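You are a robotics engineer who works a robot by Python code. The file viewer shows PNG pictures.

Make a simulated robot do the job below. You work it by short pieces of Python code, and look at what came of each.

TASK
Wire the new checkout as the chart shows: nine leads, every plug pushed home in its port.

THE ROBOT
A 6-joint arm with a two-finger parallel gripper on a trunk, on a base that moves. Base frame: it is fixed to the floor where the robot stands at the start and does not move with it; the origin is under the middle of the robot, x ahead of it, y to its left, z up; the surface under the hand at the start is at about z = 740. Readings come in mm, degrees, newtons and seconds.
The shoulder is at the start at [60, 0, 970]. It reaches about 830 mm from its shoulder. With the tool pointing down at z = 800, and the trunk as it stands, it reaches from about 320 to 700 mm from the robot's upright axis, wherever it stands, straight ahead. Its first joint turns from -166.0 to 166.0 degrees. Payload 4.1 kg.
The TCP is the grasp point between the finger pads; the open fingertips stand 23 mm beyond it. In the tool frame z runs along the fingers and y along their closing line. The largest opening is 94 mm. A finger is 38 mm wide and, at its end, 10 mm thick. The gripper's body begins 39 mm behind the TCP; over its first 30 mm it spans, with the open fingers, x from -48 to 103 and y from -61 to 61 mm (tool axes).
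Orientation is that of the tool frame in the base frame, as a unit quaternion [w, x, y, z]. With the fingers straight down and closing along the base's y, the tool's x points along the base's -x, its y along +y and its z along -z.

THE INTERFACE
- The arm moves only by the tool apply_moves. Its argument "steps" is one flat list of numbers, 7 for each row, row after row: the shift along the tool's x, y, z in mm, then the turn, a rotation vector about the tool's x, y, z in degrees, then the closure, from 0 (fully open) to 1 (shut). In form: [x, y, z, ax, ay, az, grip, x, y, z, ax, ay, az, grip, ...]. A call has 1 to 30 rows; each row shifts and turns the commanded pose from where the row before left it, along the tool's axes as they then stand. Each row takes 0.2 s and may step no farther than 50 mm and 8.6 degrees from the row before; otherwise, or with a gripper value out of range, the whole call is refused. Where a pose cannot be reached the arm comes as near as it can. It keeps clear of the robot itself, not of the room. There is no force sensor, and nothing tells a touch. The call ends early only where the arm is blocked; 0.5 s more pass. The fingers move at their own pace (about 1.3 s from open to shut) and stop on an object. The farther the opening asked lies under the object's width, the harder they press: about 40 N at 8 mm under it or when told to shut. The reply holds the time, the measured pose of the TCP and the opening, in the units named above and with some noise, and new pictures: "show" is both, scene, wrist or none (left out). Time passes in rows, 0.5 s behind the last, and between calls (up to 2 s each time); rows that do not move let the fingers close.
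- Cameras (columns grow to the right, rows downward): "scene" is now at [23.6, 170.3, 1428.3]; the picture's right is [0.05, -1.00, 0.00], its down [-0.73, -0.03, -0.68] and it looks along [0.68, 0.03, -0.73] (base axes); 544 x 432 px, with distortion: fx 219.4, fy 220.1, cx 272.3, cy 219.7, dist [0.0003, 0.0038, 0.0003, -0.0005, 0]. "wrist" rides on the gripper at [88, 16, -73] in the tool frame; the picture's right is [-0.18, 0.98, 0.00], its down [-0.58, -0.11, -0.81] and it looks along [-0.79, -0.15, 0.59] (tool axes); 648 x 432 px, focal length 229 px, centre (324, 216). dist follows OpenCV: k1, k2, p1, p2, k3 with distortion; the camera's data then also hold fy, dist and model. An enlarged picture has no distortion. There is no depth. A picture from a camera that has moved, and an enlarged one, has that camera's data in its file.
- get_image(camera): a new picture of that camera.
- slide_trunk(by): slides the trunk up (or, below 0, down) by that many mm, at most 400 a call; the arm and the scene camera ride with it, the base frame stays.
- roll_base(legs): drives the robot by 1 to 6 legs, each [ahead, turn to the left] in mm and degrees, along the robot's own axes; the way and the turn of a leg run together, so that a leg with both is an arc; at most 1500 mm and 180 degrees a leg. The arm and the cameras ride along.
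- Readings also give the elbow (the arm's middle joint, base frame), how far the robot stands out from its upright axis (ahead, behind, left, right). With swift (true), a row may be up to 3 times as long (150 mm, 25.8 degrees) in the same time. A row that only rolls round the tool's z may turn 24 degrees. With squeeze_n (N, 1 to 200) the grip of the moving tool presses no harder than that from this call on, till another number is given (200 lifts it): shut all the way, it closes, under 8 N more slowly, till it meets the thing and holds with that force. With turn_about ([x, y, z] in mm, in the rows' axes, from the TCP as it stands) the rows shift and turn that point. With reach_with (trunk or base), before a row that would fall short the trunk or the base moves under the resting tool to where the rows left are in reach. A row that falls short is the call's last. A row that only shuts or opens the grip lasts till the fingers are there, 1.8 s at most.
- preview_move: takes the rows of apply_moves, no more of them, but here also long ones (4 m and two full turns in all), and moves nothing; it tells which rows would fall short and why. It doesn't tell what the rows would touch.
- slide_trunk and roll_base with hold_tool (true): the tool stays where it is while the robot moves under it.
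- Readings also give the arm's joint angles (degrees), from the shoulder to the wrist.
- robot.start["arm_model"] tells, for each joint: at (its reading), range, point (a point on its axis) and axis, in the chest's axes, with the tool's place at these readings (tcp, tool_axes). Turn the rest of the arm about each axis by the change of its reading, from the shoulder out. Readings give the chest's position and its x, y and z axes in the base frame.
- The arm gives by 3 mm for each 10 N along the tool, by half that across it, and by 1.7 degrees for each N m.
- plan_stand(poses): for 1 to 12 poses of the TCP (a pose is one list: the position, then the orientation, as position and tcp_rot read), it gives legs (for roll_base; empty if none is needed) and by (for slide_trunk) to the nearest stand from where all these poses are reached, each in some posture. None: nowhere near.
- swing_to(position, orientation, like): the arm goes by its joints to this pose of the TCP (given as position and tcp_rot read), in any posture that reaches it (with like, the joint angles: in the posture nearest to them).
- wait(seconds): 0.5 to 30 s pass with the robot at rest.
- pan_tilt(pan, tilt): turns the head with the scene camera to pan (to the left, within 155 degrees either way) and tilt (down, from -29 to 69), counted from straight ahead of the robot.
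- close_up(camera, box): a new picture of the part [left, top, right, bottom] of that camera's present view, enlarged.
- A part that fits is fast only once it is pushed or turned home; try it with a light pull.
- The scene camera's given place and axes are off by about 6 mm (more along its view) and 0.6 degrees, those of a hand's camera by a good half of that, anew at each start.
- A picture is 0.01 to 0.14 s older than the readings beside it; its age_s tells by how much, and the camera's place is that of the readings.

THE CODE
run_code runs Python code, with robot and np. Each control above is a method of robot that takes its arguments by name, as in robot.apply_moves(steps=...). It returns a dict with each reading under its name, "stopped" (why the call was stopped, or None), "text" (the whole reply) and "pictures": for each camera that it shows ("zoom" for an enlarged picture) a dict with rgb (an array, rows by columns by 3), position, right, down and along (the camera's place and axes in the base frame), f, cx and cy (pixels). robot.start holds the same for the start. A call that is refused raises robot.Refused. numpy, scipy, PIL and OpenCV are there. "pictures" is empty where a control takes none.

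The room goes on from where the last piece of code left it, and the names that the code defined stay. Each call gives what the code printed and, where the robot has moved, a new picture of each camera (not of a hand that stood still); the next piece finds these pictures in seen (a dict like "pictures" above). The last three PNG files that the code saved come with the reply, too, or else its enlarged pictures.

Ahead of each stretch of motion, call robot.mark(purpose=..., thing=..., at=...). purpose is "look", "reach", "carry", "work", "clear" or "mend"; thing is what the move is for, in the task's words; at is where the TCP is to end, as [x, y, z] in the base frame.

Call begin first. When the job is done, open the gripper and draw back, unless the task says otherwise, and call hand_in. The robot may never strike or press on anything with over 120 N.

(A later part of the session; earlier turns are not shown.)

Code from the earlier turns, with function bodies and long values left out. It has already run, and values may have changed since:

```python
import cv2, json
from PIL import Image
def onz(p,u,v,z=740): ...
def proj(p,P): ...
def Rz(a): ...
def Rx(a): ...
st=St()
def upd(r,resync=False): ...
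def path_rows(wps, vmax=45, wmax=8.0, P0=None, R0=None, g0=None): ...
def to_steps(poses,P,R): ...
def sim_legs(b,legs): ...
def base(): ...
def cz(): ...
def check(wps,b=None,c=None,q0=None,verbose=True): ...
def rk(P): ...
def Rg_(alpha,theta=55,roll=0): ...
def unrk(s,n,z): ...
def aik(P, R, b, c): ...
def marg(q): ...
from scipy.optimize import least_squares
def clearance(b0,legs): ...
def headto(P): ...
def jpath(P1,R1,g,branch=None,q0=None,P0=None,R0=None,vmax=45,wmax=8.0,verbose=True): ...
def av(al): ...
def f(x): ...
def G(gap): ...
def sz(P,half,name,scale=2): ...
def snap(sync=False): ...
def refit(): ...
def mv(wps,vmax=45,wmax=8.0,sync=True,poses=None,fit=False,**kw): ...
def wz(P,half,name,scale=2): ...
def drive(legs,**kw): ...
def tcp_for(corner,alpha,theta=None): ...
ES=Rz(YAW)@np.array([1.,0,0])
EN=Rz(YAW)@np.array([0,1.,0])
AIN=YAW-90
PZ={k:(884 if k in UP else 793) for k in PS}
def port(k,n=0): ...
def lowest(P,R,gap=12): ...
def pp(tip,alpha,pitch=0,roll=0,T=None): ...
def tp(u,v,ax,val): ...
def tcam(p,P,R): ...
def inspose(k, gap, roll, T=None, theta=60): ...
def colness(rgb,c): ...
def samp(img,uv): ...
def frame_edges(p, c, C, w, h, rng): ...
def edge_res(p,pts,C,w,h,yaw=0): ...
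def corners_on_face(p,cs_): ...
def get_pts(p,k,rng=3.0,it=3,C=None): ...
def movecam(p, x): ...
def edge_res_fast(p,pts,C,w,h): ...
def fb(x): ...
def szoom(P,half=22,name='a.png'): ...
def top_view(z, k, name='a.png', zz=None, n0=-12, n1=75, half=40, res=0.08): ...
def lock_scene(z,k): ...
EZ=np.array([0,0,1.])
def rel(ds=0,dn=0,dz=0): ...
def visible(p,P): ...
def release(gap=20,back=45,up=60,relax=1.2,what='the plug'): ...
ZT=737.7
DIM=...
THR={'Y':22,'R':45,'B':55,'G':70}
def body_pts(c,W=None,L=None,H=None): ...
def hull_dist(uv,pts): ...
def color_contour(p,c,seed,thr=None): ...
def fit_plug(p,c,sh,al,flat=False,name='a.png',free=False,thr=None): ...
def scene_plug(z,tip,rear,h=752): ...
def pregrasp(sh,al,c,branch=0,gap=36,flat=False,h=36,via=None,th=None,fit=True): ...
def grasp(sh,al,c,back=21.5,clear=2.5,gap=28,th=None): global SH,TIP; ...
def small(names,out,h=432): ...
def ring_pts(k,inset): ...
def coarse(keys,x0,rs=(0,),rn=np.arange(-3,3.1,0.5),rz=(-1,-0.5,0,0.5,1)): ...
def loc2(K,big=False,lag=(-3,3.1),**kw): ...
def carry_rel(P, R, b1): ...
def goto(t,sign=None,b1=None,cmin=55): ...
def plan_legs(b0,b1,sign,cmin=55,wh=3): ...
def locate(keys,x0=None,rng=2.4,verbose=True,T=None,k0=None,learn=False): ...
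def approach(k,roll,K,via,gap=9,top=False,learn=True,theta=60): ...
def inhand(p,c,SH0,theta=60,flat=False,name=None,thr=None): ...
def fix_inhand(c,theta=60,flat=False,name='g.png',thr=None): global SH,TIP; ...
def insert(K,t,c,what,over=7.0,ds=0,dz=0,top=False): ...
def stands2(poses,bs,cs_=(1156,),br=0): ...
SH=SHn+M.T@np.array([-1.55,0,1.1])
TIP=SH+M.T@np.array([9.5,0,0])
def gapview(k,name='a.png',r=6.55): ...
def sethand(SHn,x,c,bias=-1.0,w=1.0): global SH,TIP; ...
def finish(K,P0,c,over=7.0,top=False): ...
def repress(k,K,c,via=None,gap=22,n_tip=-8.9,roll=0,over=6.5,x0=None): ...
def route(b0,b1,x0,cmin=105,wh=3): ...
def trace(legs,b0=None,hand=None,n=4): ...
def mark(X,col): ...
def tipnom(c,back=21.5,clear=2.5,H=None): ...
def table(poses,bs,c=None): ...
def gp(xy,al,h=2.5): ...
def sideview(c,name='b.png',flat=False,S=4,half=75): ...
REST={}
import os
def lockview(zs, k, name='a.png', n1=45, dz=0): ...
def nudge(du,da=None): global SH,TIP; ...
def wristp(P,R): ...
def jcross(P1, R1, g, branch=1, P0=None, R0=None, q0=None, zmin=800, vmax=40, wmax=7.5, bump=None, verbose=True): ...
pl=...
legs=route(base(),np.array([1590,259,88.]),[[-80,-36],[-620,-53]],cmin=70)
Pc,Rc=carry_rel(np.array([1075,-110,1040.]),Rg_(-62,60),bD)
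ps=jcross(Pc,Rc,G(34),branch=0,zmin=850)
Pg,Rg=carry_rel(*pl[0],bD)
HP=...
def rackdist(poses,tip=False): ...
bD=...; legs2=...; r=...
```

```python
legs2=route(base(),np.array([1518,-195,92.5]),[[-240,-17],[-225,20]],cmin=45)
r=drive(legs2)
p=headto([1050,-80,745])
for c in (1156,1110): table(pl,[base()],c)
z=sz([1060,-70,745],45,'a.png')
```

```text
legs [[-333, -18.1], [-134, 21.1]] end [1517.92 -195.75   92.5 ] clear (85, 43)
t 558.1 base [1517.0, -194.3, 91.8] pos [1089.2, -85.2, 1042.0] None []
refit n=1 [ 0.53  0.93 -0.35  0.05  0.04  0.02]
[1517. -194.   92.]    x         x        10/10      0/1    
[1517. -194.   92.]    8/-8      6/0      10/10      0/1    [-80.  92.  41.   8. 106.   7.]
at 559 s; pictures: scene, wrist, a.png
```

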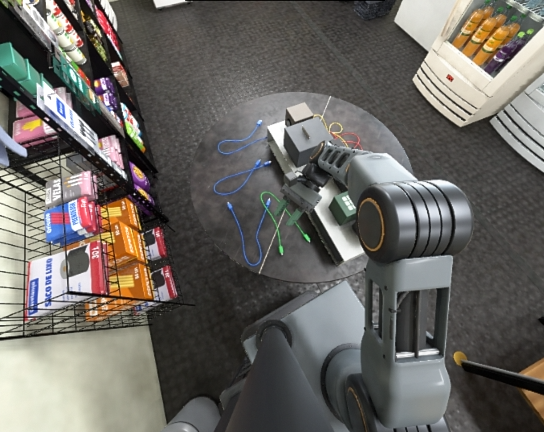

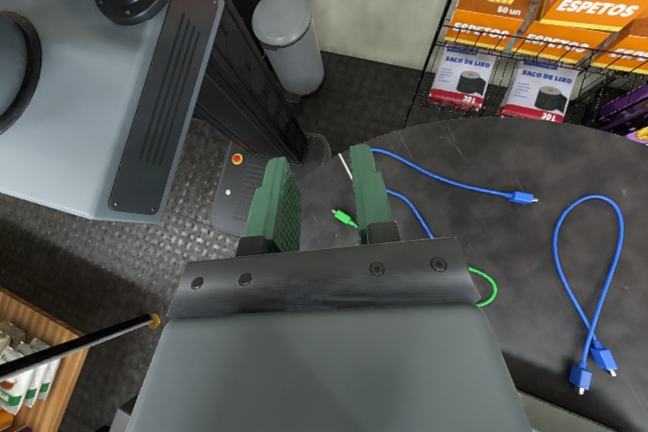

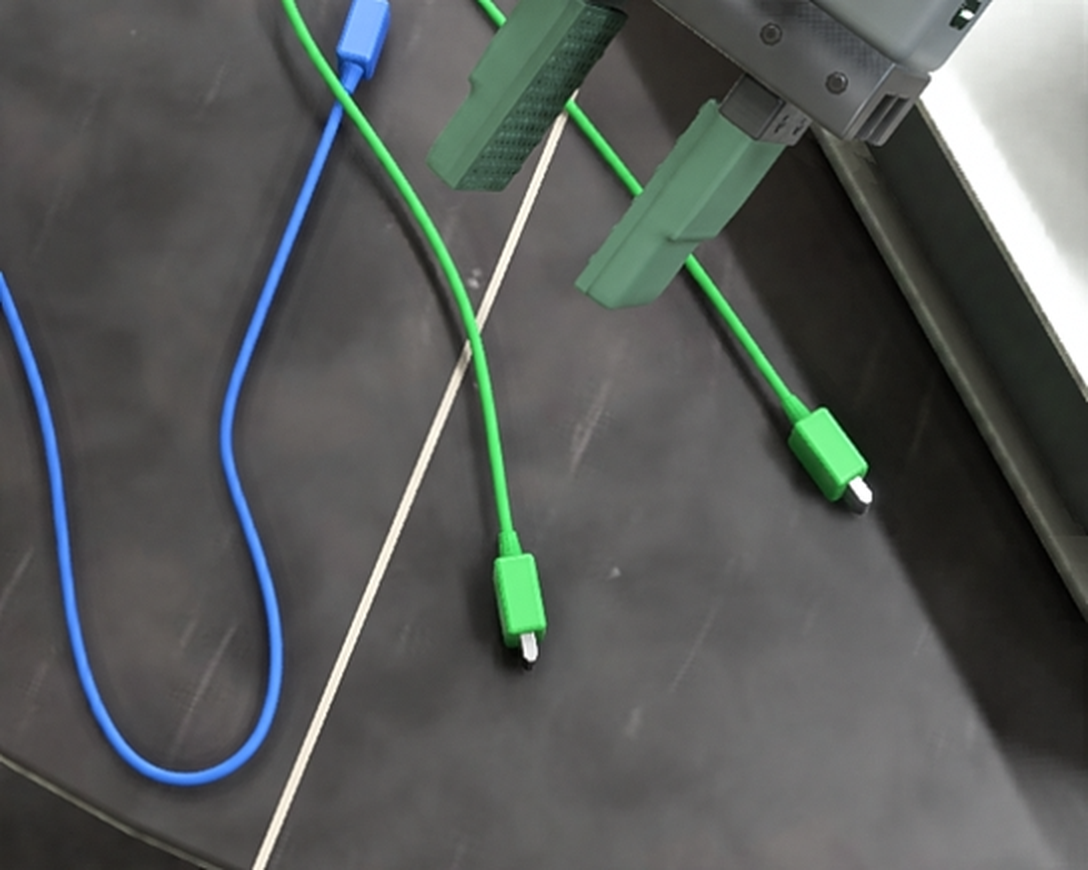

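```python
sh,al=scene_plug(z,(530,662),(514,556),755)
P,R=tcp_for(np.r_[sh[:2],ZT+38]-22*av(al),al)
ps=jpath(P+[0,0,45],R,G(34),branch=0); print(rackdist(ps))
r=robot.preview_move(steps=to_steps(ps,st.P,st.R)); print(r['text'])
assert 'every row' in r['text']
mv([],poses=ps)
r=robot.slide_trunk(by=-45); upd(r,True); st.hist=[]; snap(True); refit(); print(cz(),st.P,P)
w=wz(np.r_[sh[:2],750]-6*av(al),60,'a.png',1); st.wf=w
sh,al=fit_plug(w,'G',sh,al,free=True)
```

```text
scene plug [1118.06 -107.07  755.  ] -19.7 len 35.4
q [-66.3  46.6  88.1  38.9  94.   31.3] -> [-79.3   84.19  50.57   9.64 104.6    7.89] rows 8 marg 10 minz 849
1
every row is in reach
t 561.7 P [1087.54  -96.15  848.65] err [ 2.35  0.33 -0.52] [-0.02  0.12 -0.1 ] gap 33.8 J [-79.1  83.1  52.8   9.4 103.3   7.6]
refit n=1 [ 0.56  0.43  0.26 -0.08 -0.03  0.08]
1110.4 [1088.06  -95.27  803.36] [1087.54  -96.15  803.65]
plug shoulder [1124.63 -106.24] alpha -19.0 dW 0.01 dL 0.94 inliers 286
at 563 s; pictures: scene, wrist, a.png
```

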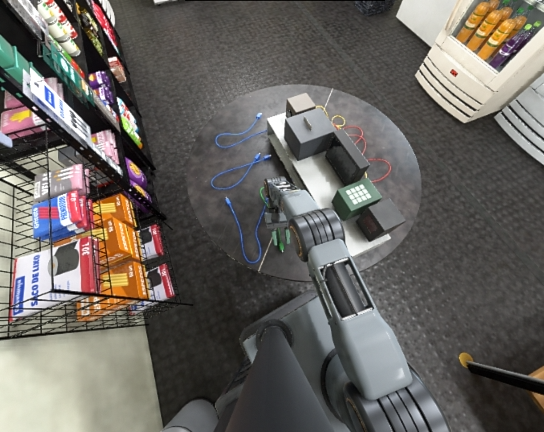

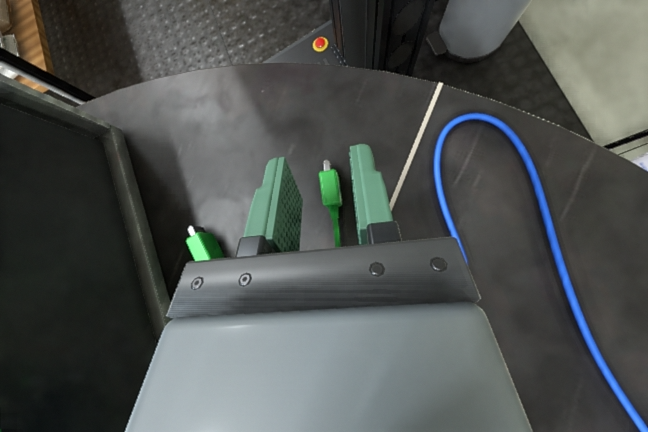

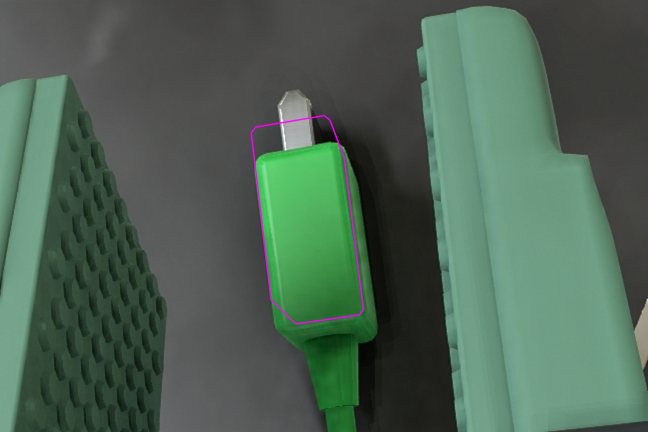

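```python
def fit_free(p,c,sh,al,thr,flat=False,name='a.png'):
    d=DIM[c]; pts,mm=color_contour(p,c,proj(p,np.r_[sh[:2],750]-12*av(al)),thr)
    px=np.linalg.norm(proj(p,sh)-proj(p,sh+av(al)))
    def model(x):
        h=x[3] if flat else x[5]
        B=body_pts(c,W=x[3],L=x[4],H=x[5])@(Rz(x[2])@Rx(90 if flat else 0)).T+[x[0],x[1],ZT+h/2]; return proj(p,B)
    x=np.array([sh[0],sh[1],al,d['W'],d['L'],d['H']],float); x0=x.copy()
    for lim in (5,2.5,1.2,0.7):
        dd,_=hull_dist(model(x),pts); use=pts[np.abs(dd)<lim*px]
        x=least_squares(lambda x:np.r_[hull_dist(model(x),use)[0]+0.5,(x[3:]-x0[3:])*(30 if lim>4 else 0.5)],x,loss='cauchy',f_scale=1.5,x_scale=[1,1,3,1,1,1]).x
    dd,V=hull_dist(model(x),pts)
    im=p['rgb'].copy(); cv2.polylines(im,[np.int32(V*16-8)],True,(255,0,255),1,cv2.LINE_AA,4); Image.fromarray(im).save(name)
    print('fit',x,(np.abs(dd)<1.5).sum()); return x
x=fit_free(w,'G',sh-3.5*av(al),al,25)
```

```text
fit [1120.08 -105.55  -18.44   12.56   24.72   22.32] 466
at 563 s; pictures: a.png
```

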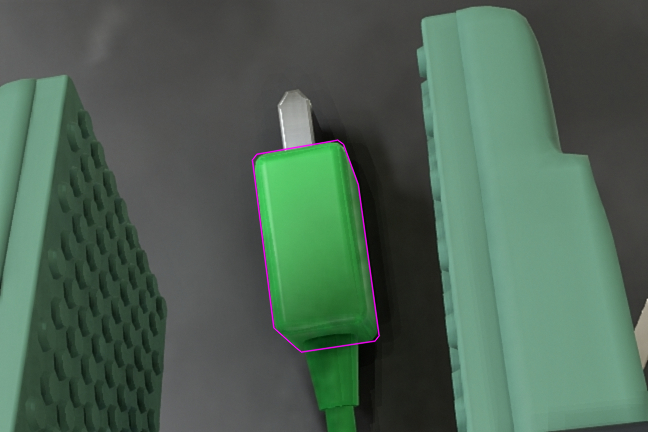

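```python
DIM['G'].update(L=24.4,W=12.2,H=21.5,tl=9.5); THR['G']=28
al=x[2]; sh=np.array([x[0],x[1],ZT+10.75])-0.1*av(al)
a=onz(w,293,91,ZT+17); print('pin',(a-sh)@av(al))
grasp(sh,al,'G',back=22.3,clear=3.2)
SHn=SH.copy()
xx=inhand(wz(st.P+st.R@SHn,54,'g.png',1),'G',SHn,name='g.png',thr=55)
assert 9<st.last['finger_gap']<14
robot.mark(purpose='carry', thing='green lead to TELA', at=list(inspose('TELA',9,-90)[0]))
r=robot.slide_trunk(by=45); upd(r,True); st.hist=[]; snap(True); refit()
wl=[(st.P+[-8,0,110],Rg_(al-18,60),1.0,30),(np.r_[1020,-120,1130],Rg_(-90,60),1.0,34)]
w_,e,j=check(wl); assert w_>2 and e<1
mv(wl)
z=sz([980,-80,800],70,'a.png'); zs=sideview('G')
```

```text
pin 9.669913833806136
t 564.2 P [1088.95  -95.17  768.85] err [ 2.05 -1.15  0.06] [-0.01 -0.01  0.23] gap 28.0 J [-79.6  90.1  45.4   8.5 103.9   6.9]
t 565.0 P [1088.95  -95.17  768.85] err [ 1.89 -1.24 -0.09] [ 0.05 -0.02  0.26] gap 11.7 J [-79.6  90.1  45.3   8.5 103.9   6.9]
TIP [ 3.44 -0.   46.76]
in hand: ahead -0.57 up 0.59 yaw 0.06 n 145
refit n=1 [ 0.12 -0.8  -0.61 -0.03 -0.08  0.01]
margin 11 err 0.0 maxjump 5 minJ5 87 [-69.54  38.22  85.2   55.21  87.47  52.33]
t 569.1 P [1020. -120. 1130.] err [ 0.37 -0.98  0.16] [-0.02 -0.02 -0.04] gap 11.7 J [-69.4  37.7  86.   55.   87.4  52.1]
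px per mm 14.194717327231283 7.611832893594025
at 569 s; pictures: scene, wrist, g.png, a.png, b.png
```

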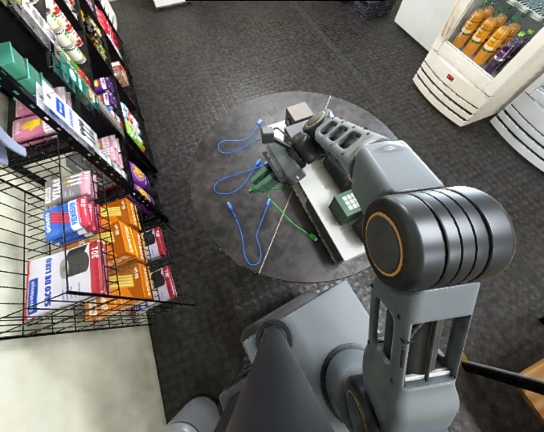

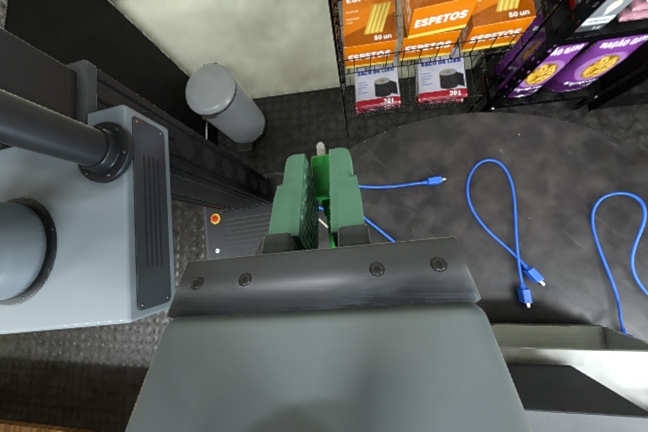

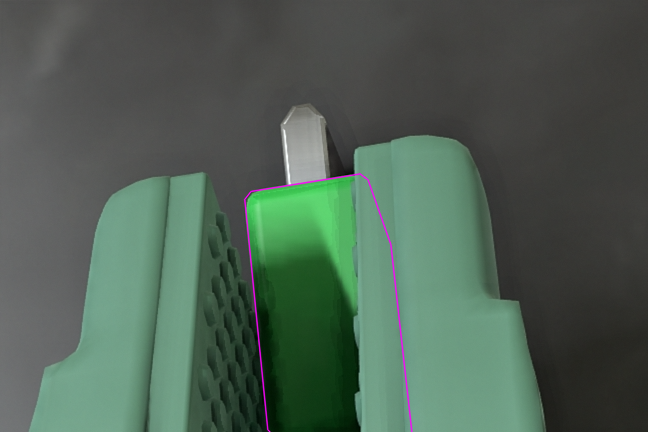

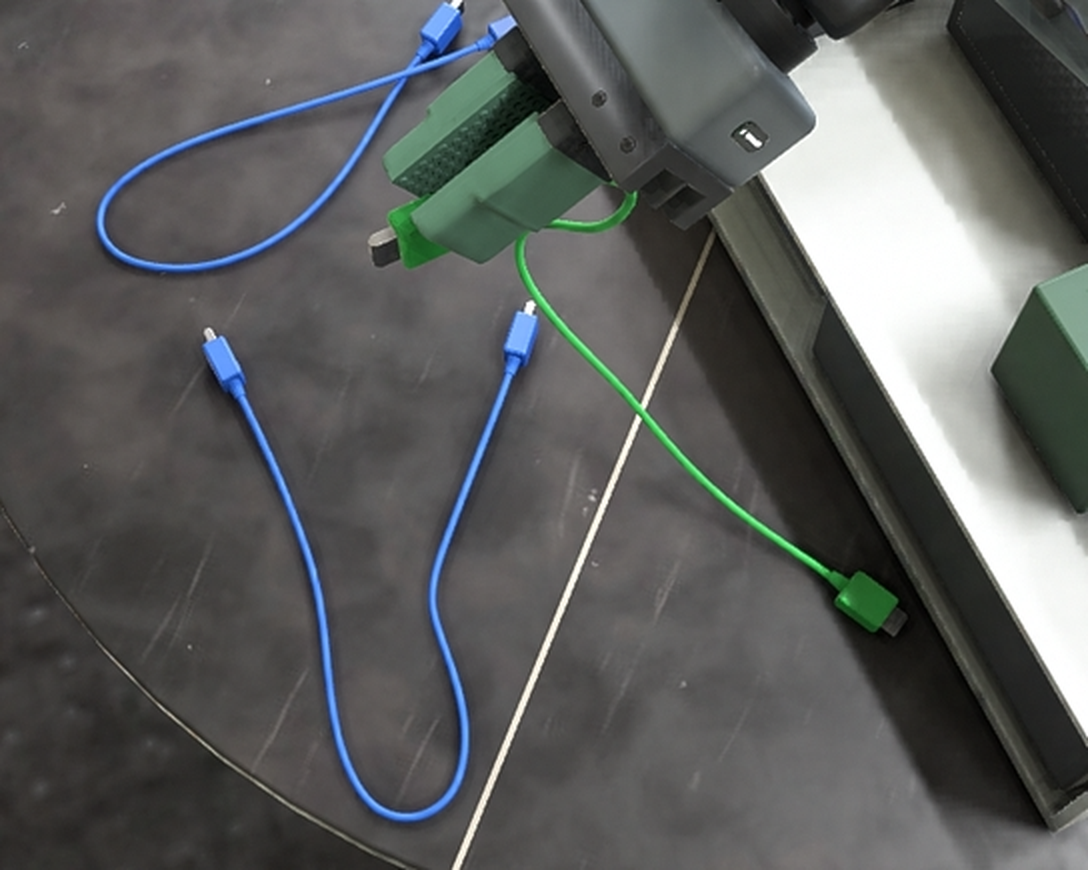

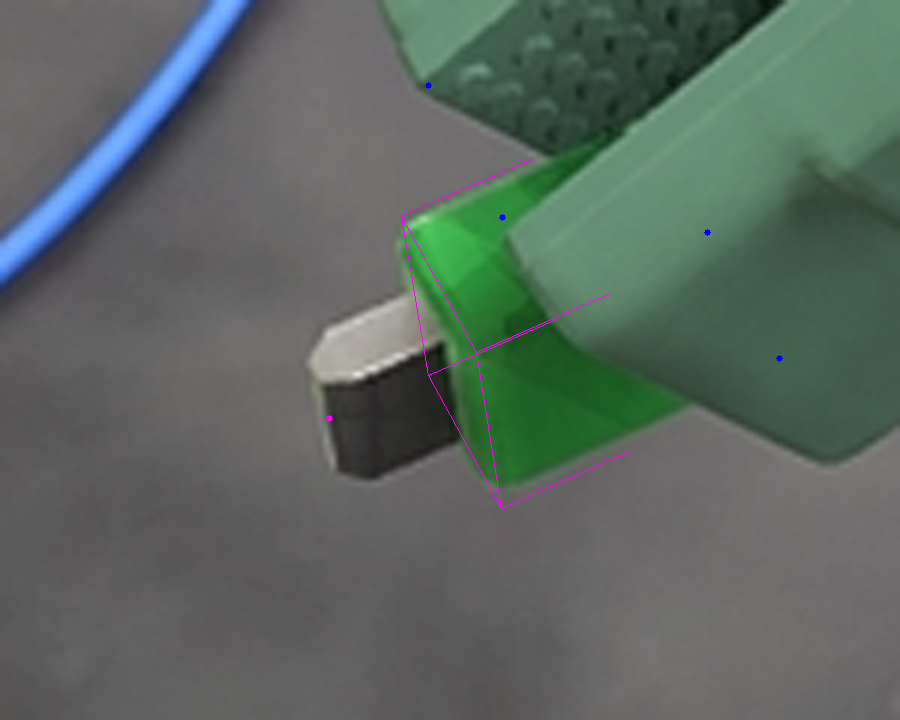

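```python
sethand(SHn,xx,'G',bias=0,w=0.3)
bF=np.array([1345,835,178.])
pl=[inspose('TELA',-10,-90),inspose('TELA',60,-90),inspose('C_VID',-10,-90),inspose('C_VID',60,-90),pp(unrk(545,60,1290),AIN+20),pp(unrk(480,200,1260),AIN+10),gp(unrk(520,110,0)[:2],AIN+30),gp(unrk(520,200,0)[:2],AIN+80)]
table(pl,[bF,np.array([1380,820,176.]),np.array([1360,800,170.]),np.array([1322,854,177.])])
b=base(); hand=np.array([220,420.]); Pc=np.r_[Rz(b[2])[:2,:2]@hand+b[:2],1525]; Rc=Rg_(b[2]+112,60); print(Pc)
wl=[(np.r_[1045,-70,1300],Rg_(-105,60),1.0,26),(Pc,Rc,1.0,24)]
w_,e,j=check(wl); assert w_>2 and e<1
mv(wl,wmax=6)
z=sz([1080,0,900],80,'a.png')
```

```text
TIP [ 3.38 -0.   46.31]
[1345.  835.  178.]   -7/36    -11/33      9/19      7/20     37/37     21/21     40/1      34/13   [ -67.   77.   84. -171.   71.  -93.]
[1380.  820.  176.]  -12/39    -14/34      4/22      1/24     41/41     25/25     40/4      32/15   [ -64.   77.   83. -176.   70.  -91.]
[1360.  800.  170.]  -11/31    -15/31      6/14      4/16     34/34     20/20     41/0      35/11   [ -71.   76.   88. -175.   74.  -91.]
[1322.  854.  177.]   -3/31     -7/34     13/15     11/15     33/33     21/21     40/2      34/14   [ -71.   78.   81. -168.   69.  -94.]
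[1090.3   12.7 1525. ]
margin 22 err 0.0 maxjump 6 minJ5 77 [-51.96   2.58  66.84  50.42  76.75 123.57]
t 573.8 P [1090.3   12.7 1525. ] err [ 0.01 -0.59  2.24] [ 0.02 -0.17  0.07] gap 11.8 J [-51.7   2.7  66.   50.4  77.6 123.9]
at 574 s; pictures: scene, wrist, a.png
```

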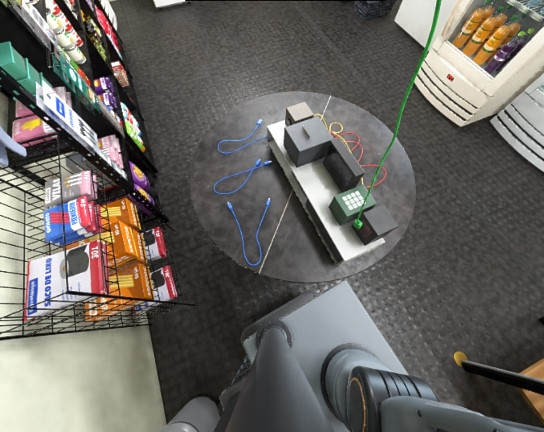

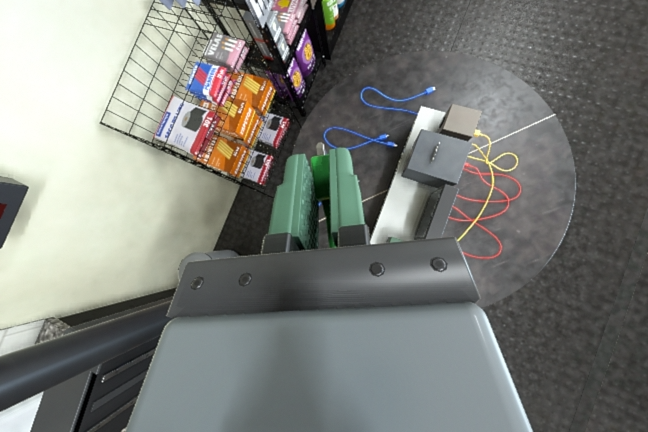

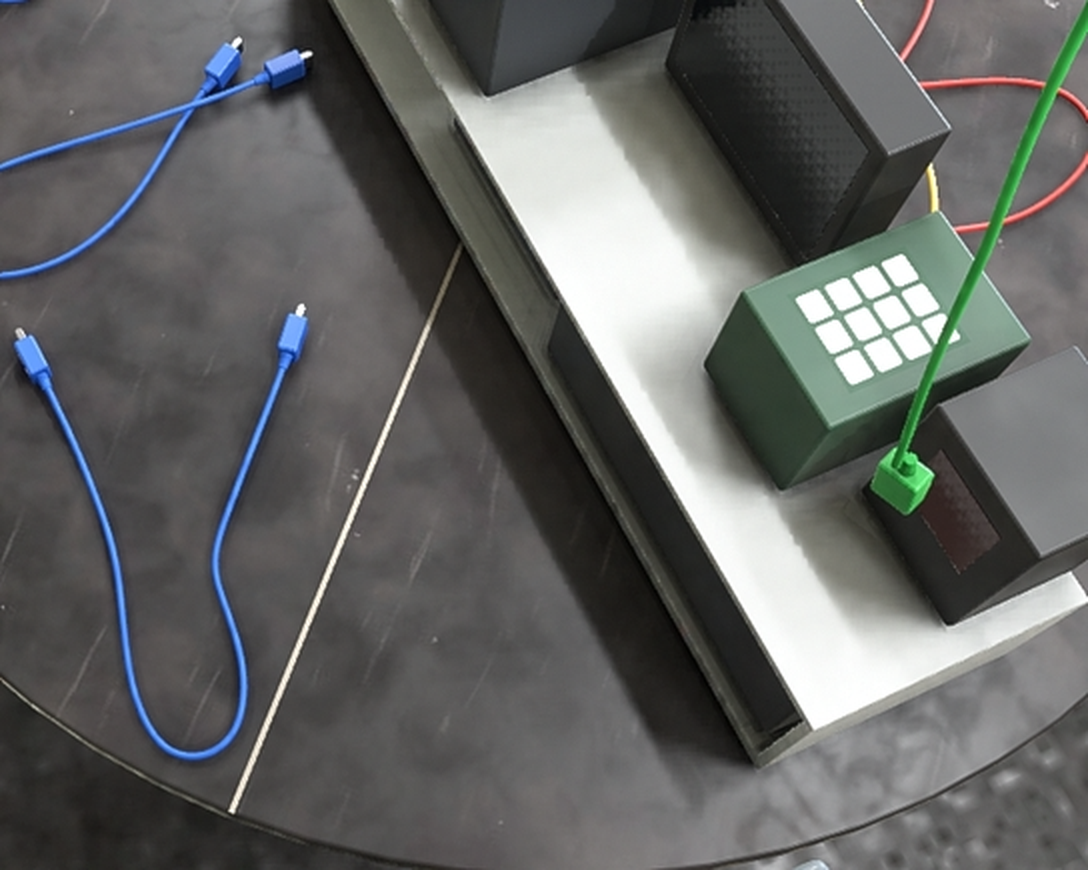

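```python
for nm,(a,b) in {'bN':((303,304),(289,352)),'bS':((18,329),(38,374)),'c1':((240,39),(212,80)),'c2':((312,55),(268,74))}.items():
    print(nm,end=' '); REST[nm]=scene_plug(z,a,b,752)
legs=[[134,-21.1],[333,18.1]]; b2=sim_legs(base(),legs)
legs+=route(b2,bF,[[500,35],[150,54]],cmin=70); print(clearance(base(),legs)); trace(legs,hand=hand,n=2)
r=drive(legs)
p=headto(unrk(480,120,830))
table(pl,[base()]); print(rk(st.P))
```

```text
bN scene plug [891.15 -46.62 752.  ] 138.7 len 35.2
bS scene plug [ 827.47 -207.98  752.  ] 178.2 len 35.0
c1 scene plug [685.18   5.28 752.  ] 124.8 len 39.0
c2 scene plug [712.8  43.6 752. ] 90.7 len 34.0
legs [[530, 32.8], [138, 56.4]] end [1344.7   835.17  178.  ] clear (108, 116)
(84, 44)
[1521. -127.   81.] corners x 1217.0 1825.0 y -421.0 167.0 hand (array([1139.,  154.]), array([537., -81.]))
[1537.  -62.   71.] corners x 1200.0 1875.0 y -392.0 268.0 hand (array([1214.,  284.]), array([603.,  54.]))
[1580.   99.   80.] corners x 1270.0 1889.0 y -201.0 398.0 hand (array([1206.,  390.]), array([588., 159.]))
[1596.  264.   89.] corners x 1323.0 1870.0 y 2.0 526.0 hand (array([1181.,  493.]), array([558., 260.]))
[1564.  526.  105.] corners x 1238.0 1890.0 y 209.0 843.0 hand (array([1101.,  628.]), array([470., 391.]))
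[1459.  769.  122.] corners x 1097.0 1822.0 y 410.0 1127.0 hand (array([986., 736.]), array([349., 491.]))
[1410.  816.  150.] corners x 1054.0 1766.0 y 456.0 1177.0 hand (array([1009.,  564.]), array([382., 321.]))
[1345.  835.  178.] corners x 1079.0 1610.0 y 558.0 1112.0 hand (array([1110.,  423.]), array([491., 186.]))
t 584.6 base [1347.8, 844.8, 177.6] pos [1108.9, 435.9, 1527.3] None []
refit n=1 [ 0.23  0.03 -0.44 -0.08 -0.05  0.03]
[1348.  845.  178.]   -7/35    -11/35      9/19      7/20     37/37     23/23     40/3      33/15   [ -67.   78.   81. -171.   69.  -93.]
[ 489.38  198.96 1526.86]
at 586 s; pictures: scene, wrist
```

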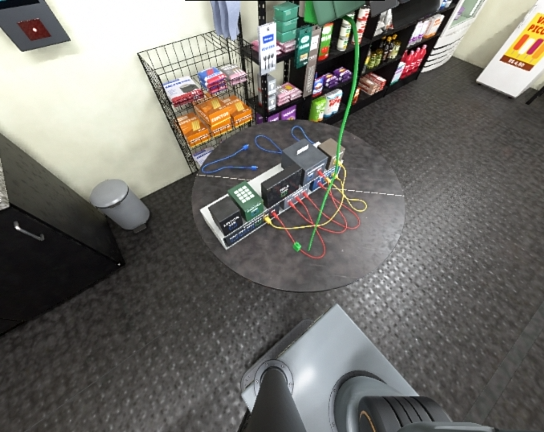

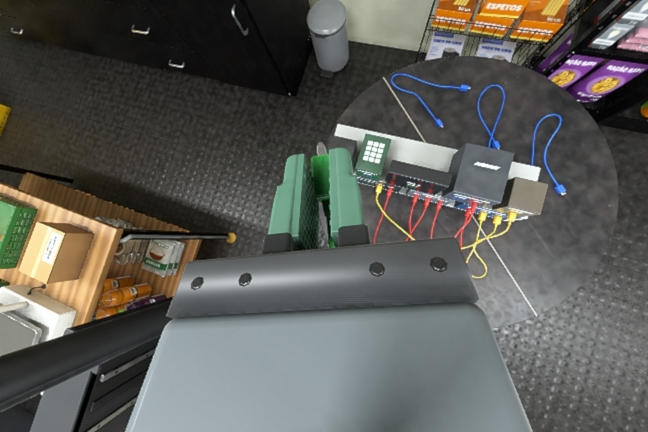

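```python
AL=AIN+20
Pa,Ra=pp(unrk(552,62,1420),AL); Pb,Rb_=pp(unrk(552,62,1305),AL); Pc_,Rc_=pp(unrk(552,62,1262),AL)
d=np.linalg.norm(Pa-st.P); print(d)
wl=[(Pa,Ra,1.0,d/7.01),(Pb,Rb_,1.0,20),(Pc_,Rc_,1.0,2.4)]
w_,e,j=check(wl)
assert w_>2 and e<1
mv(wl)
z=sz(unrk(490,140,790),60,'a.png')
```

```text
139.21842230528242
margin 40 err 0.0 maxjump 4 minJ5 40 [-66.02   7.85 102.56  67.22  39.68  93.75]
t 595.3 P [1151.49  335.52 1282.23] err [0.28 0.41 0.7 ] [ 0.02 -0.23 -0.07] gap 11.8 J [-66.2   7.5 103.   67.3  39.6  93.8]
at 595 s; pictures: scene, wrist, a.png
```

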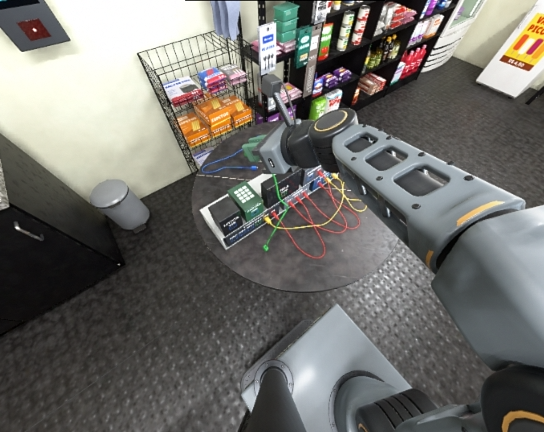

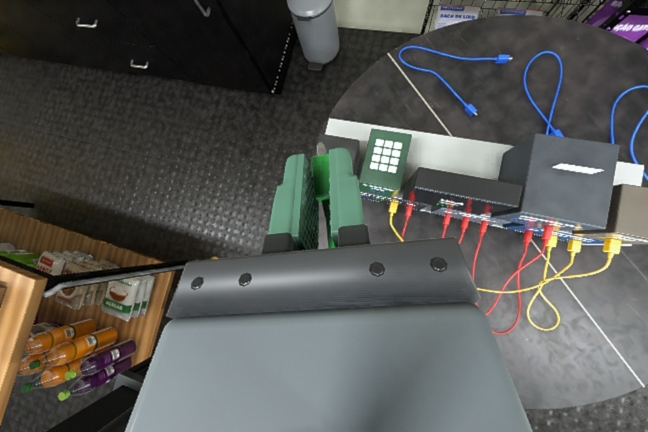

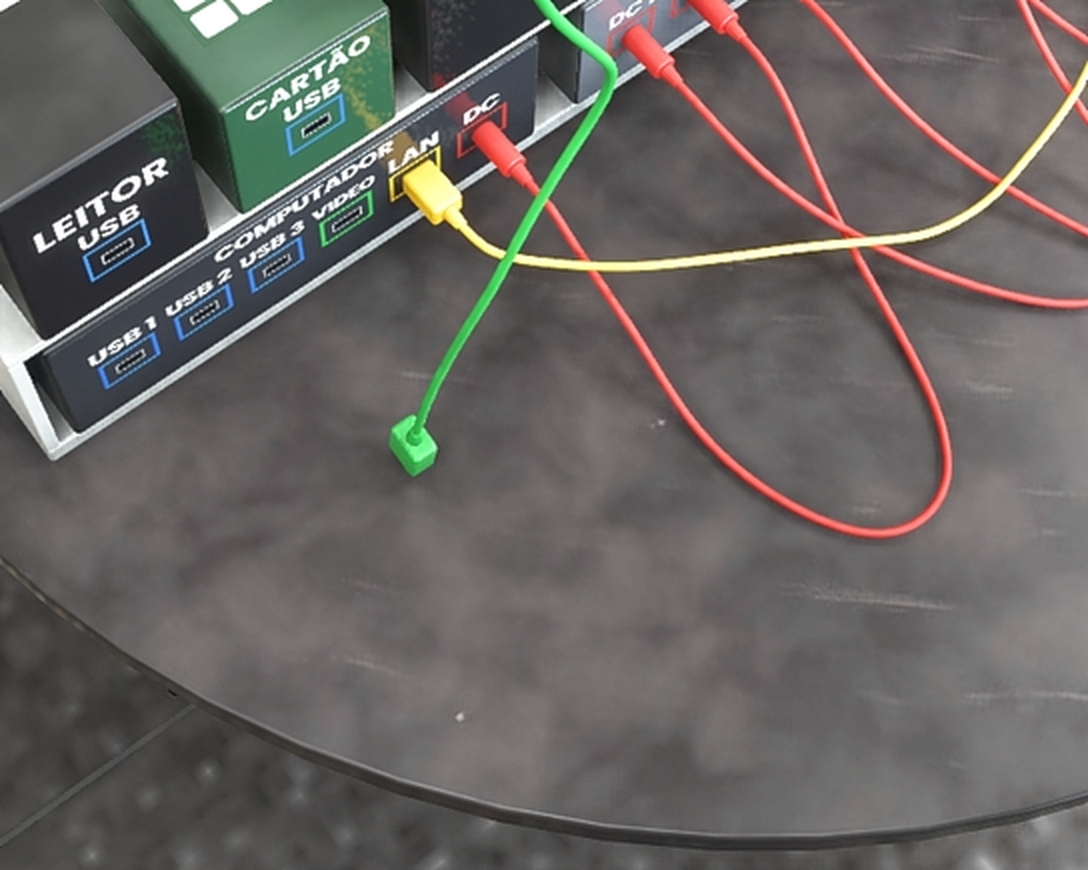

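```python
print(rk(onz(z,412/2,470/2,ZT+8)))
wl=[(*pp(unrk(505,185,1225),AIN+10),1.0,26),(*pp(unrk(450,205,1090),AIN),1.0,32)]
w_,e,j=check(wl); assert w_>2 and e<1
pre=path_rows(wl); q0=aik(pre[-1][0],pre[-1][1],base(),cz())[0]
Pv,Rv=inspose('TELA',70,-90); Pv=Pv+[0,0,35]+12*ES
ps=jcross(Pv,Rv,1.0,P0=pre[-1][0],R0=pre[-1][1],q0=q0,zmin=860)
print(rackdist(ps,True),[rk(p_+R_@TIP).round() for p_,R_,g in ps[::3]])
assert rackdist(ps,True)>25
mv([],poses=pre+ps)
z=sz(unrk(470,140,790),70,'a.png')
```

```text
[536.42 101.85 745.7 ]
margin 8 err 0.0 maxjump 9 minJ5 37 [-47.59   6.67 138.82 113.91  38.65  36.73]
q [-48.   7. 139. 114.  39.  37.] -> [-64.  66. 105.   6. -81.  89.] rows 22 bump 15 lowest 862 marg 8
70 [array([ 453.,  213., 1061.]), array([449., 247., 979.]), array([420., 281., 921.]), array([371., 289., 888.]), array([328., 254., 881.]), array([313., 189., 887.]), array([331., 122., 900.]), array([373.,  70., 916.])]
t 603.2 P [1007.56  354.73  916.18] err [-0.7   0.02 -0.67] [-0.21 -0.1   0.07] gap 11.7 J [-64.5  66.4 104.6   5.6 -81.2  89.3]
at 603 s; pictures: scene, wrist, a.png
```

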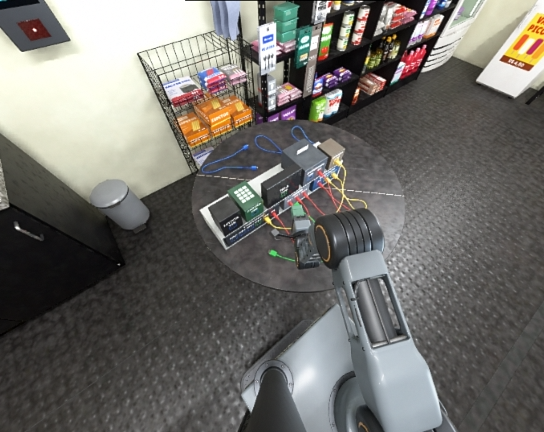

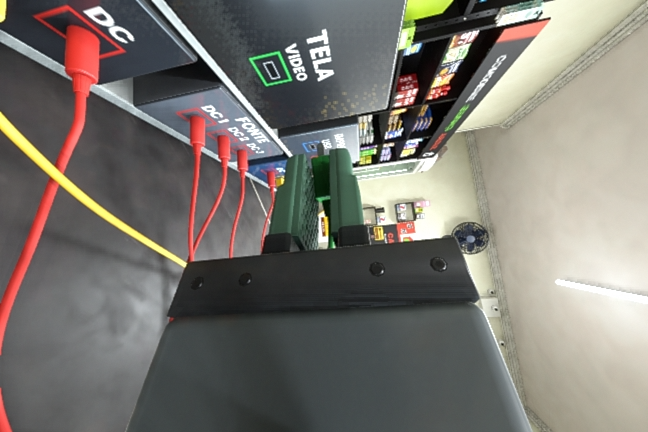

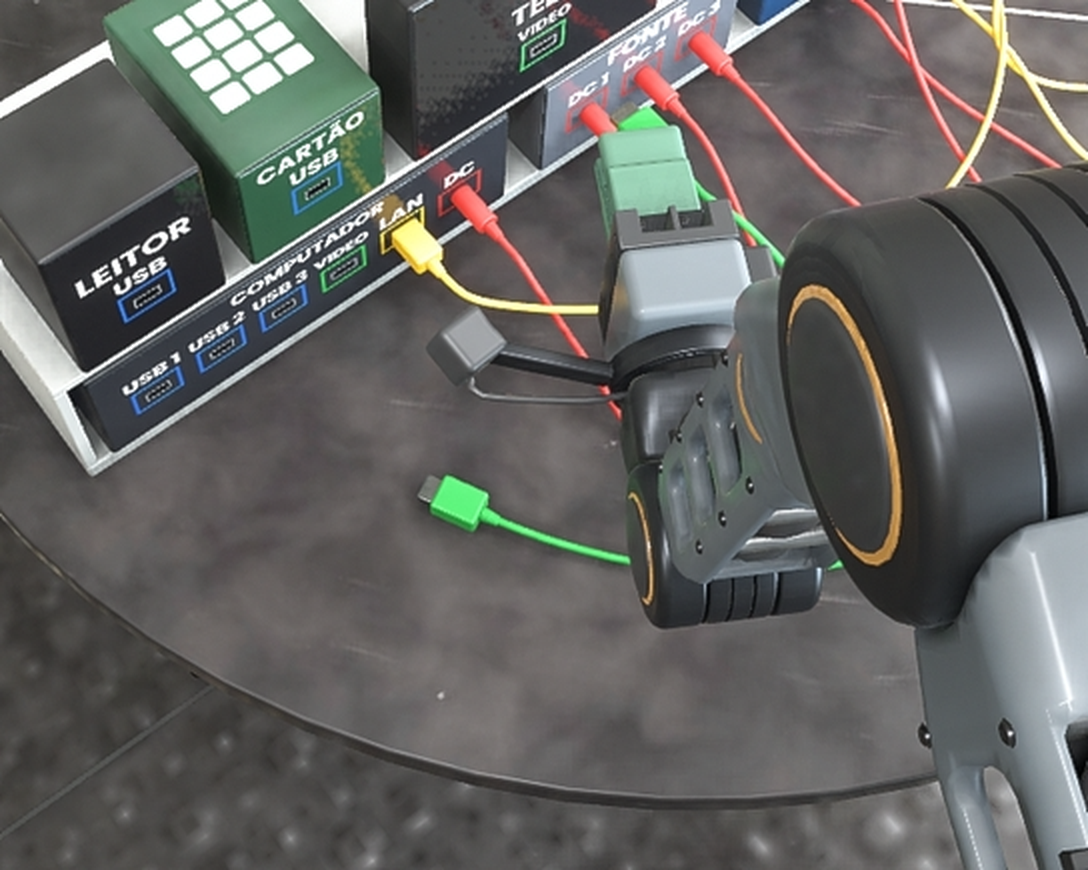

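```python
if os.path.exists('g.png'): os.remove('g.png')
st.x=np.array([-0.5,0.3,2,0.1,-0.2,0.1])
K=['TELA','C_DC','F_DC1','F_DC2','F_DC3','I_USB']
t=approach('TELA',-90,K,[],gap=10,top=False,learn=False)
z2=lockview(szoom(port('TELA',20)),'TELA','b.png',dz=t[2]+2.2)
```

```text
margin 37 err 0.0 maxjump 6 minJ5 72 [-66.15  75.98  86.05   7.66 -72.17  87.64]
t 604.6 P [991.97 295.57 881.18] err [ 0.37  0.41 -1.83] [-0.18 -0.03  0.06] gap 11.6 J [-66.3  76.3  86.3   7.7 -72.8  87.9]
frames [('TELA', 84), ('C_DC', 72), ('F_DC1', 71), ('F_DC2', 64), ('F_DC3', 46)] rms 0.23 x [ 0.1   1.76 -1.3   0.08 -0.24  0.05] TIP [ 0.28 11.68 -2.2 ]
scene lock [-1.    2.37] 62
at 605 s; pictures: scene, wrist, a.png, b.png
```

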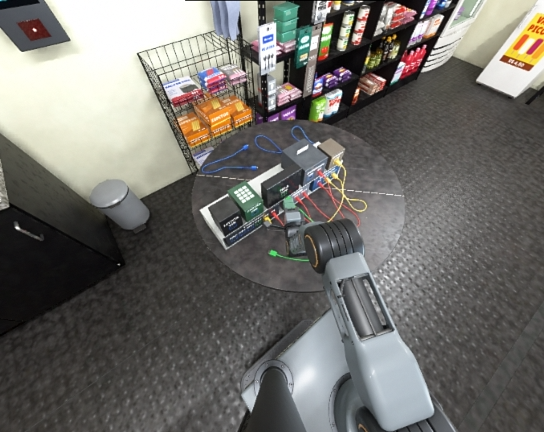

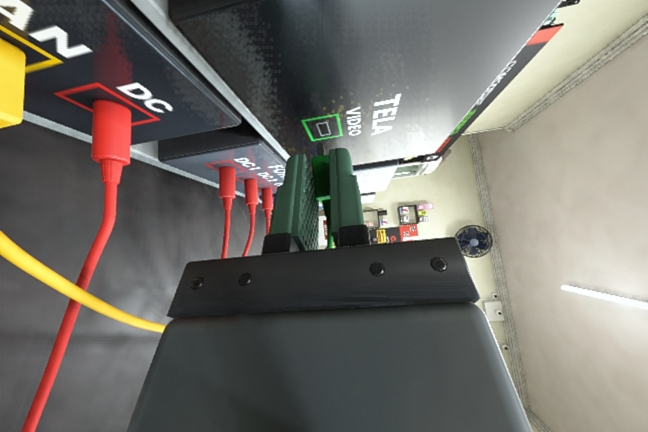

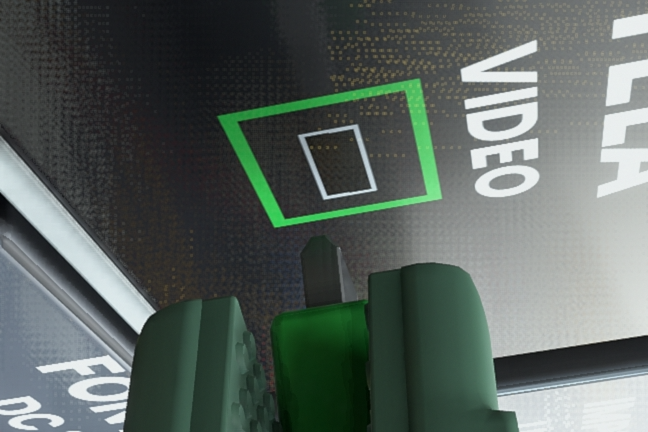

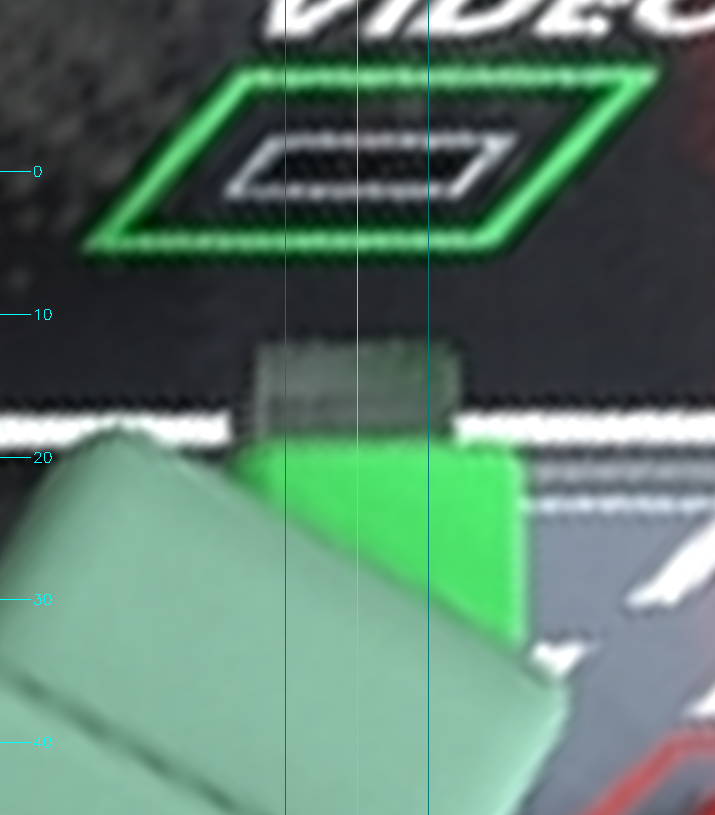

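```python
nudge(0.5); DIM['G']['home']=9.2
K=['TELA','C_DC','F_DC1','F_DC2']
t=locate(K)
ok=insert(K,t,'G','green plug in TELA',top=True); print(ok)
```

```text
frames [('TELA', 84), ('C_DC', 72), ('F_DC1', 71), ('F_DC2', 64)] rms 0.20 x [ 0.15  1.74 -1.26  0.09 -0.25  0.04] TIP [ 0.75 11.84 -2.2 ]
t 606.0 P [990.18 278.3  883.38] err [-0.1   3.35 -0.47] [-0.   -0.16 -0.19] gap 11.6 J [-67.1  77.   82.9   8.9 -70.   87.1]
frames [('C_DC', 73), ('F_DC1', 68), ('F_DC2', 63)] rms 0.25 x [ 0.18  4.49 -0.53  0.09 -0.38 -0.11] TIP [-0.07 -2.38  0.67]
t 607.2 P [989.53 267.62 883.38] err [ 0.5   8.15 -1.63] [-0.15 -0.27 -0.36] gap 11.6 J [-67.5  77.6  81.1   9.6 -68.8  86.8]
frames [('C_DC', 70), ('F_DC1', 71), ('F_DC2', 61)] rms 0.21 x [ 0.37  8.5  -0.57  0.06 -0.42 -0.3 ] TIP [-0.05 -8.63  0.57]
t 608.1 P [990.07 276.47 883.38] err [-0.34 -0.83 -1.32] [-0.   -0.19  0.03] gap 11.6 J [-67.2  77.2  81.8   8.9 -69.   87. ]
frames [('C_DC', 71), ('F_DC1', 71), ('F_DC2', 64)] rms 0.24 x [ 0.01  0.63 -0.42  0.18 -0.42  0.13] TIP [ 0.02 -8.6   0.6 ]
depth pressed -8.63, pulled -8.60
True
at 608 s; pictures: scene, wrist, a.png
```

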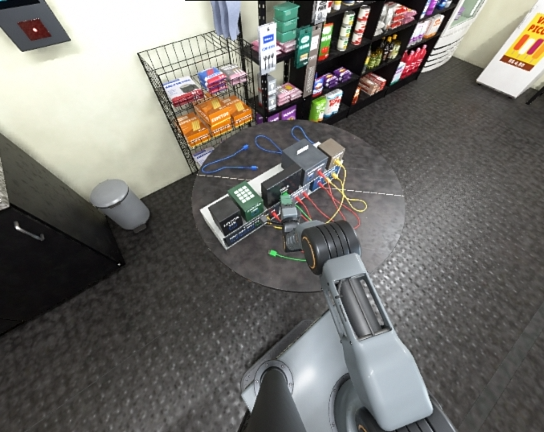

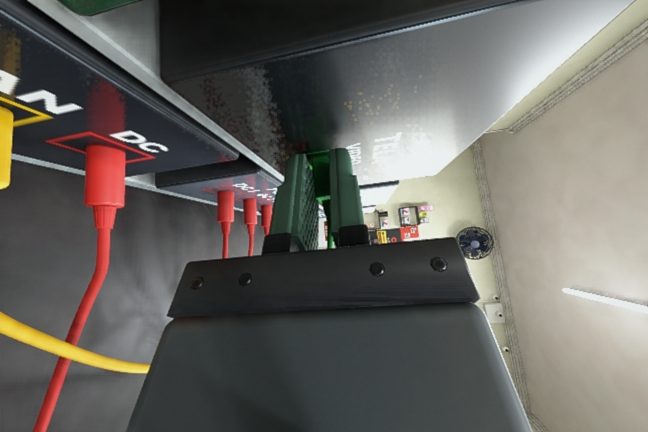

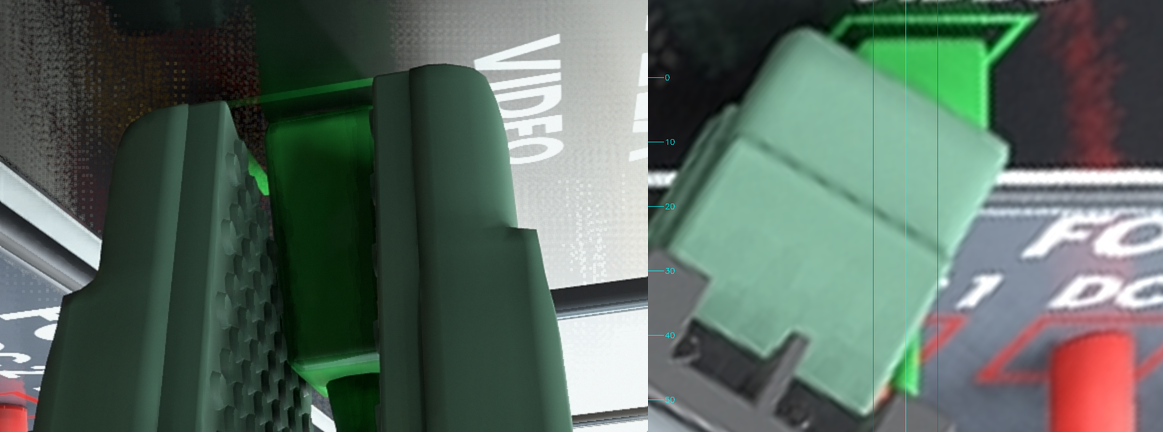

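```python
def seam(k,c,side,name='a.png',gain=90):
    # side: +1 camera on the +s side, -1 on the -s side, 0 above
    d=DIM[c]; e=side*d['H']/2*ES if side else d['W']/2*EZ; a=EZ*d['W']/2 if side else ES*d['H']/2
    w=wz(port(k,0)+e,54,name,1); cam=movecam(w,st.x)
    u,v=proj(cam,port(k,0)+e); u0,v0=int(u-90),int(v-50)
    im=w['rgb'].astype(float)[v0:v0+110,u0:u0+180]
    im=cv2.resize((np.clip(im/gain,0,1)**0.7*255).astype(np.uint8),None,fx=5,fy=5,interpolation=cv2.INTER_CUBIC)
    for n_,col in ((0,(255,0,255)),(1,(0,255,255))):
        for uu,vv in proj(cam,np.array([port(k,n_)+e+a*f_ for f_ in np.linspace(-1,1,9)])): cv2.circle(im,(int((uu-u0)*5),int((vv-v0)*5)),2,col,-1)
    Image.fromarray(im).save(name)
seam('TELA','G',1)
```

```text
at 608 s; pictures: a.png
```

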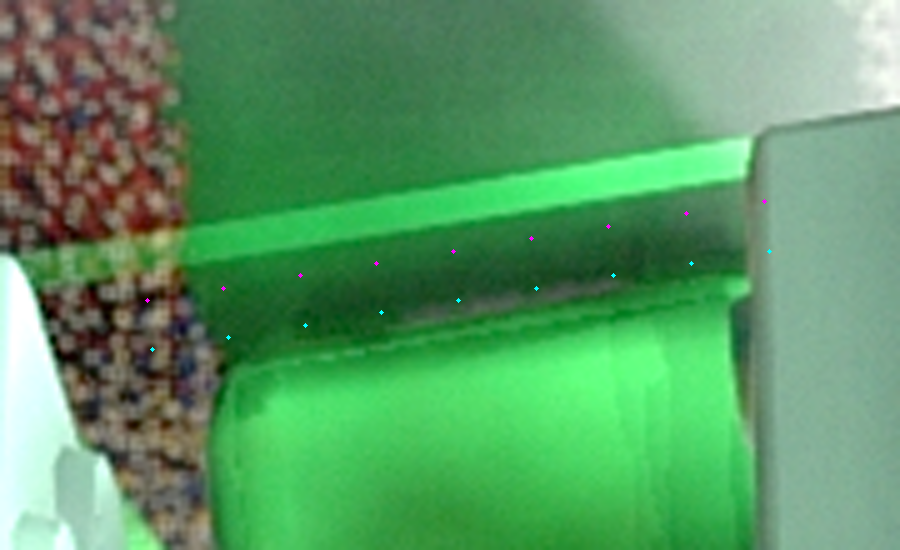

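```python
zs=szoom(port('TELA',20))
top_view(movecam(zs,np.array([-1.,2.37,0,0,0,0]))|{'rgb':zs['rgb']},'TELA','b.png',zz=PZ['TELA']+6.1,n0=-10,n1=25,half=22,res=0.05)
print(st.P0, rk(st.P), st.x)
```

```text
[990.51 283.79 883.38] [380.13  32.63 883.38] [ 0.01  0.63 -0.42  0.18 -0.42  0.13]
at 608 s; pictures: b.png
```

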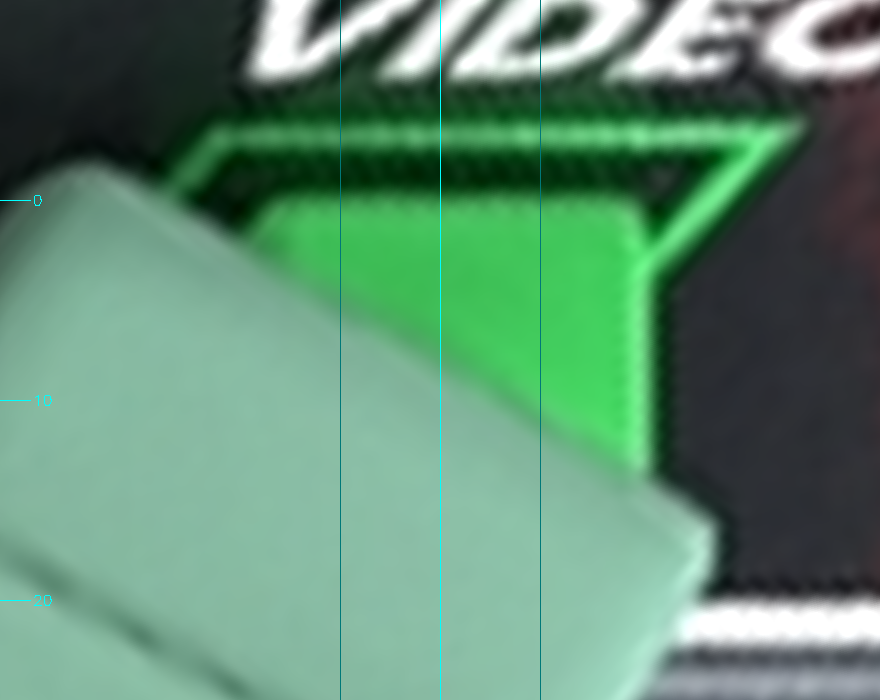

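```python
Pp=st.P0-(8.6+10.5)*EN-0.5*EZ
mv([(Pp,None,1.0,4.5),(Pp,None,1.0),(Pp,None,1.0)],sync=False)
t2=loc2(K[1:],lag=(3,14),k0='TELA'); seam('TELA','G',1)
```

```text
t 609.2 P [989.36 264.72 882.88] err [-1.    8.96 -1.72] [-0.15 -0.3  -0.48] gap 11.6 J [-67.6  77.9  80.3   9.8 -68.4  86.6]
frames [('C_DC', 71), ('F_DC1', 71), ('F_DC2', 62)] rms 0.25 x [ 0.05 11.18  0.05  0.02 -0.49 -0.35] TIP [-0.41 -8.74  0.54]
at 609 s; pictures: scene, wrist, a.png
```

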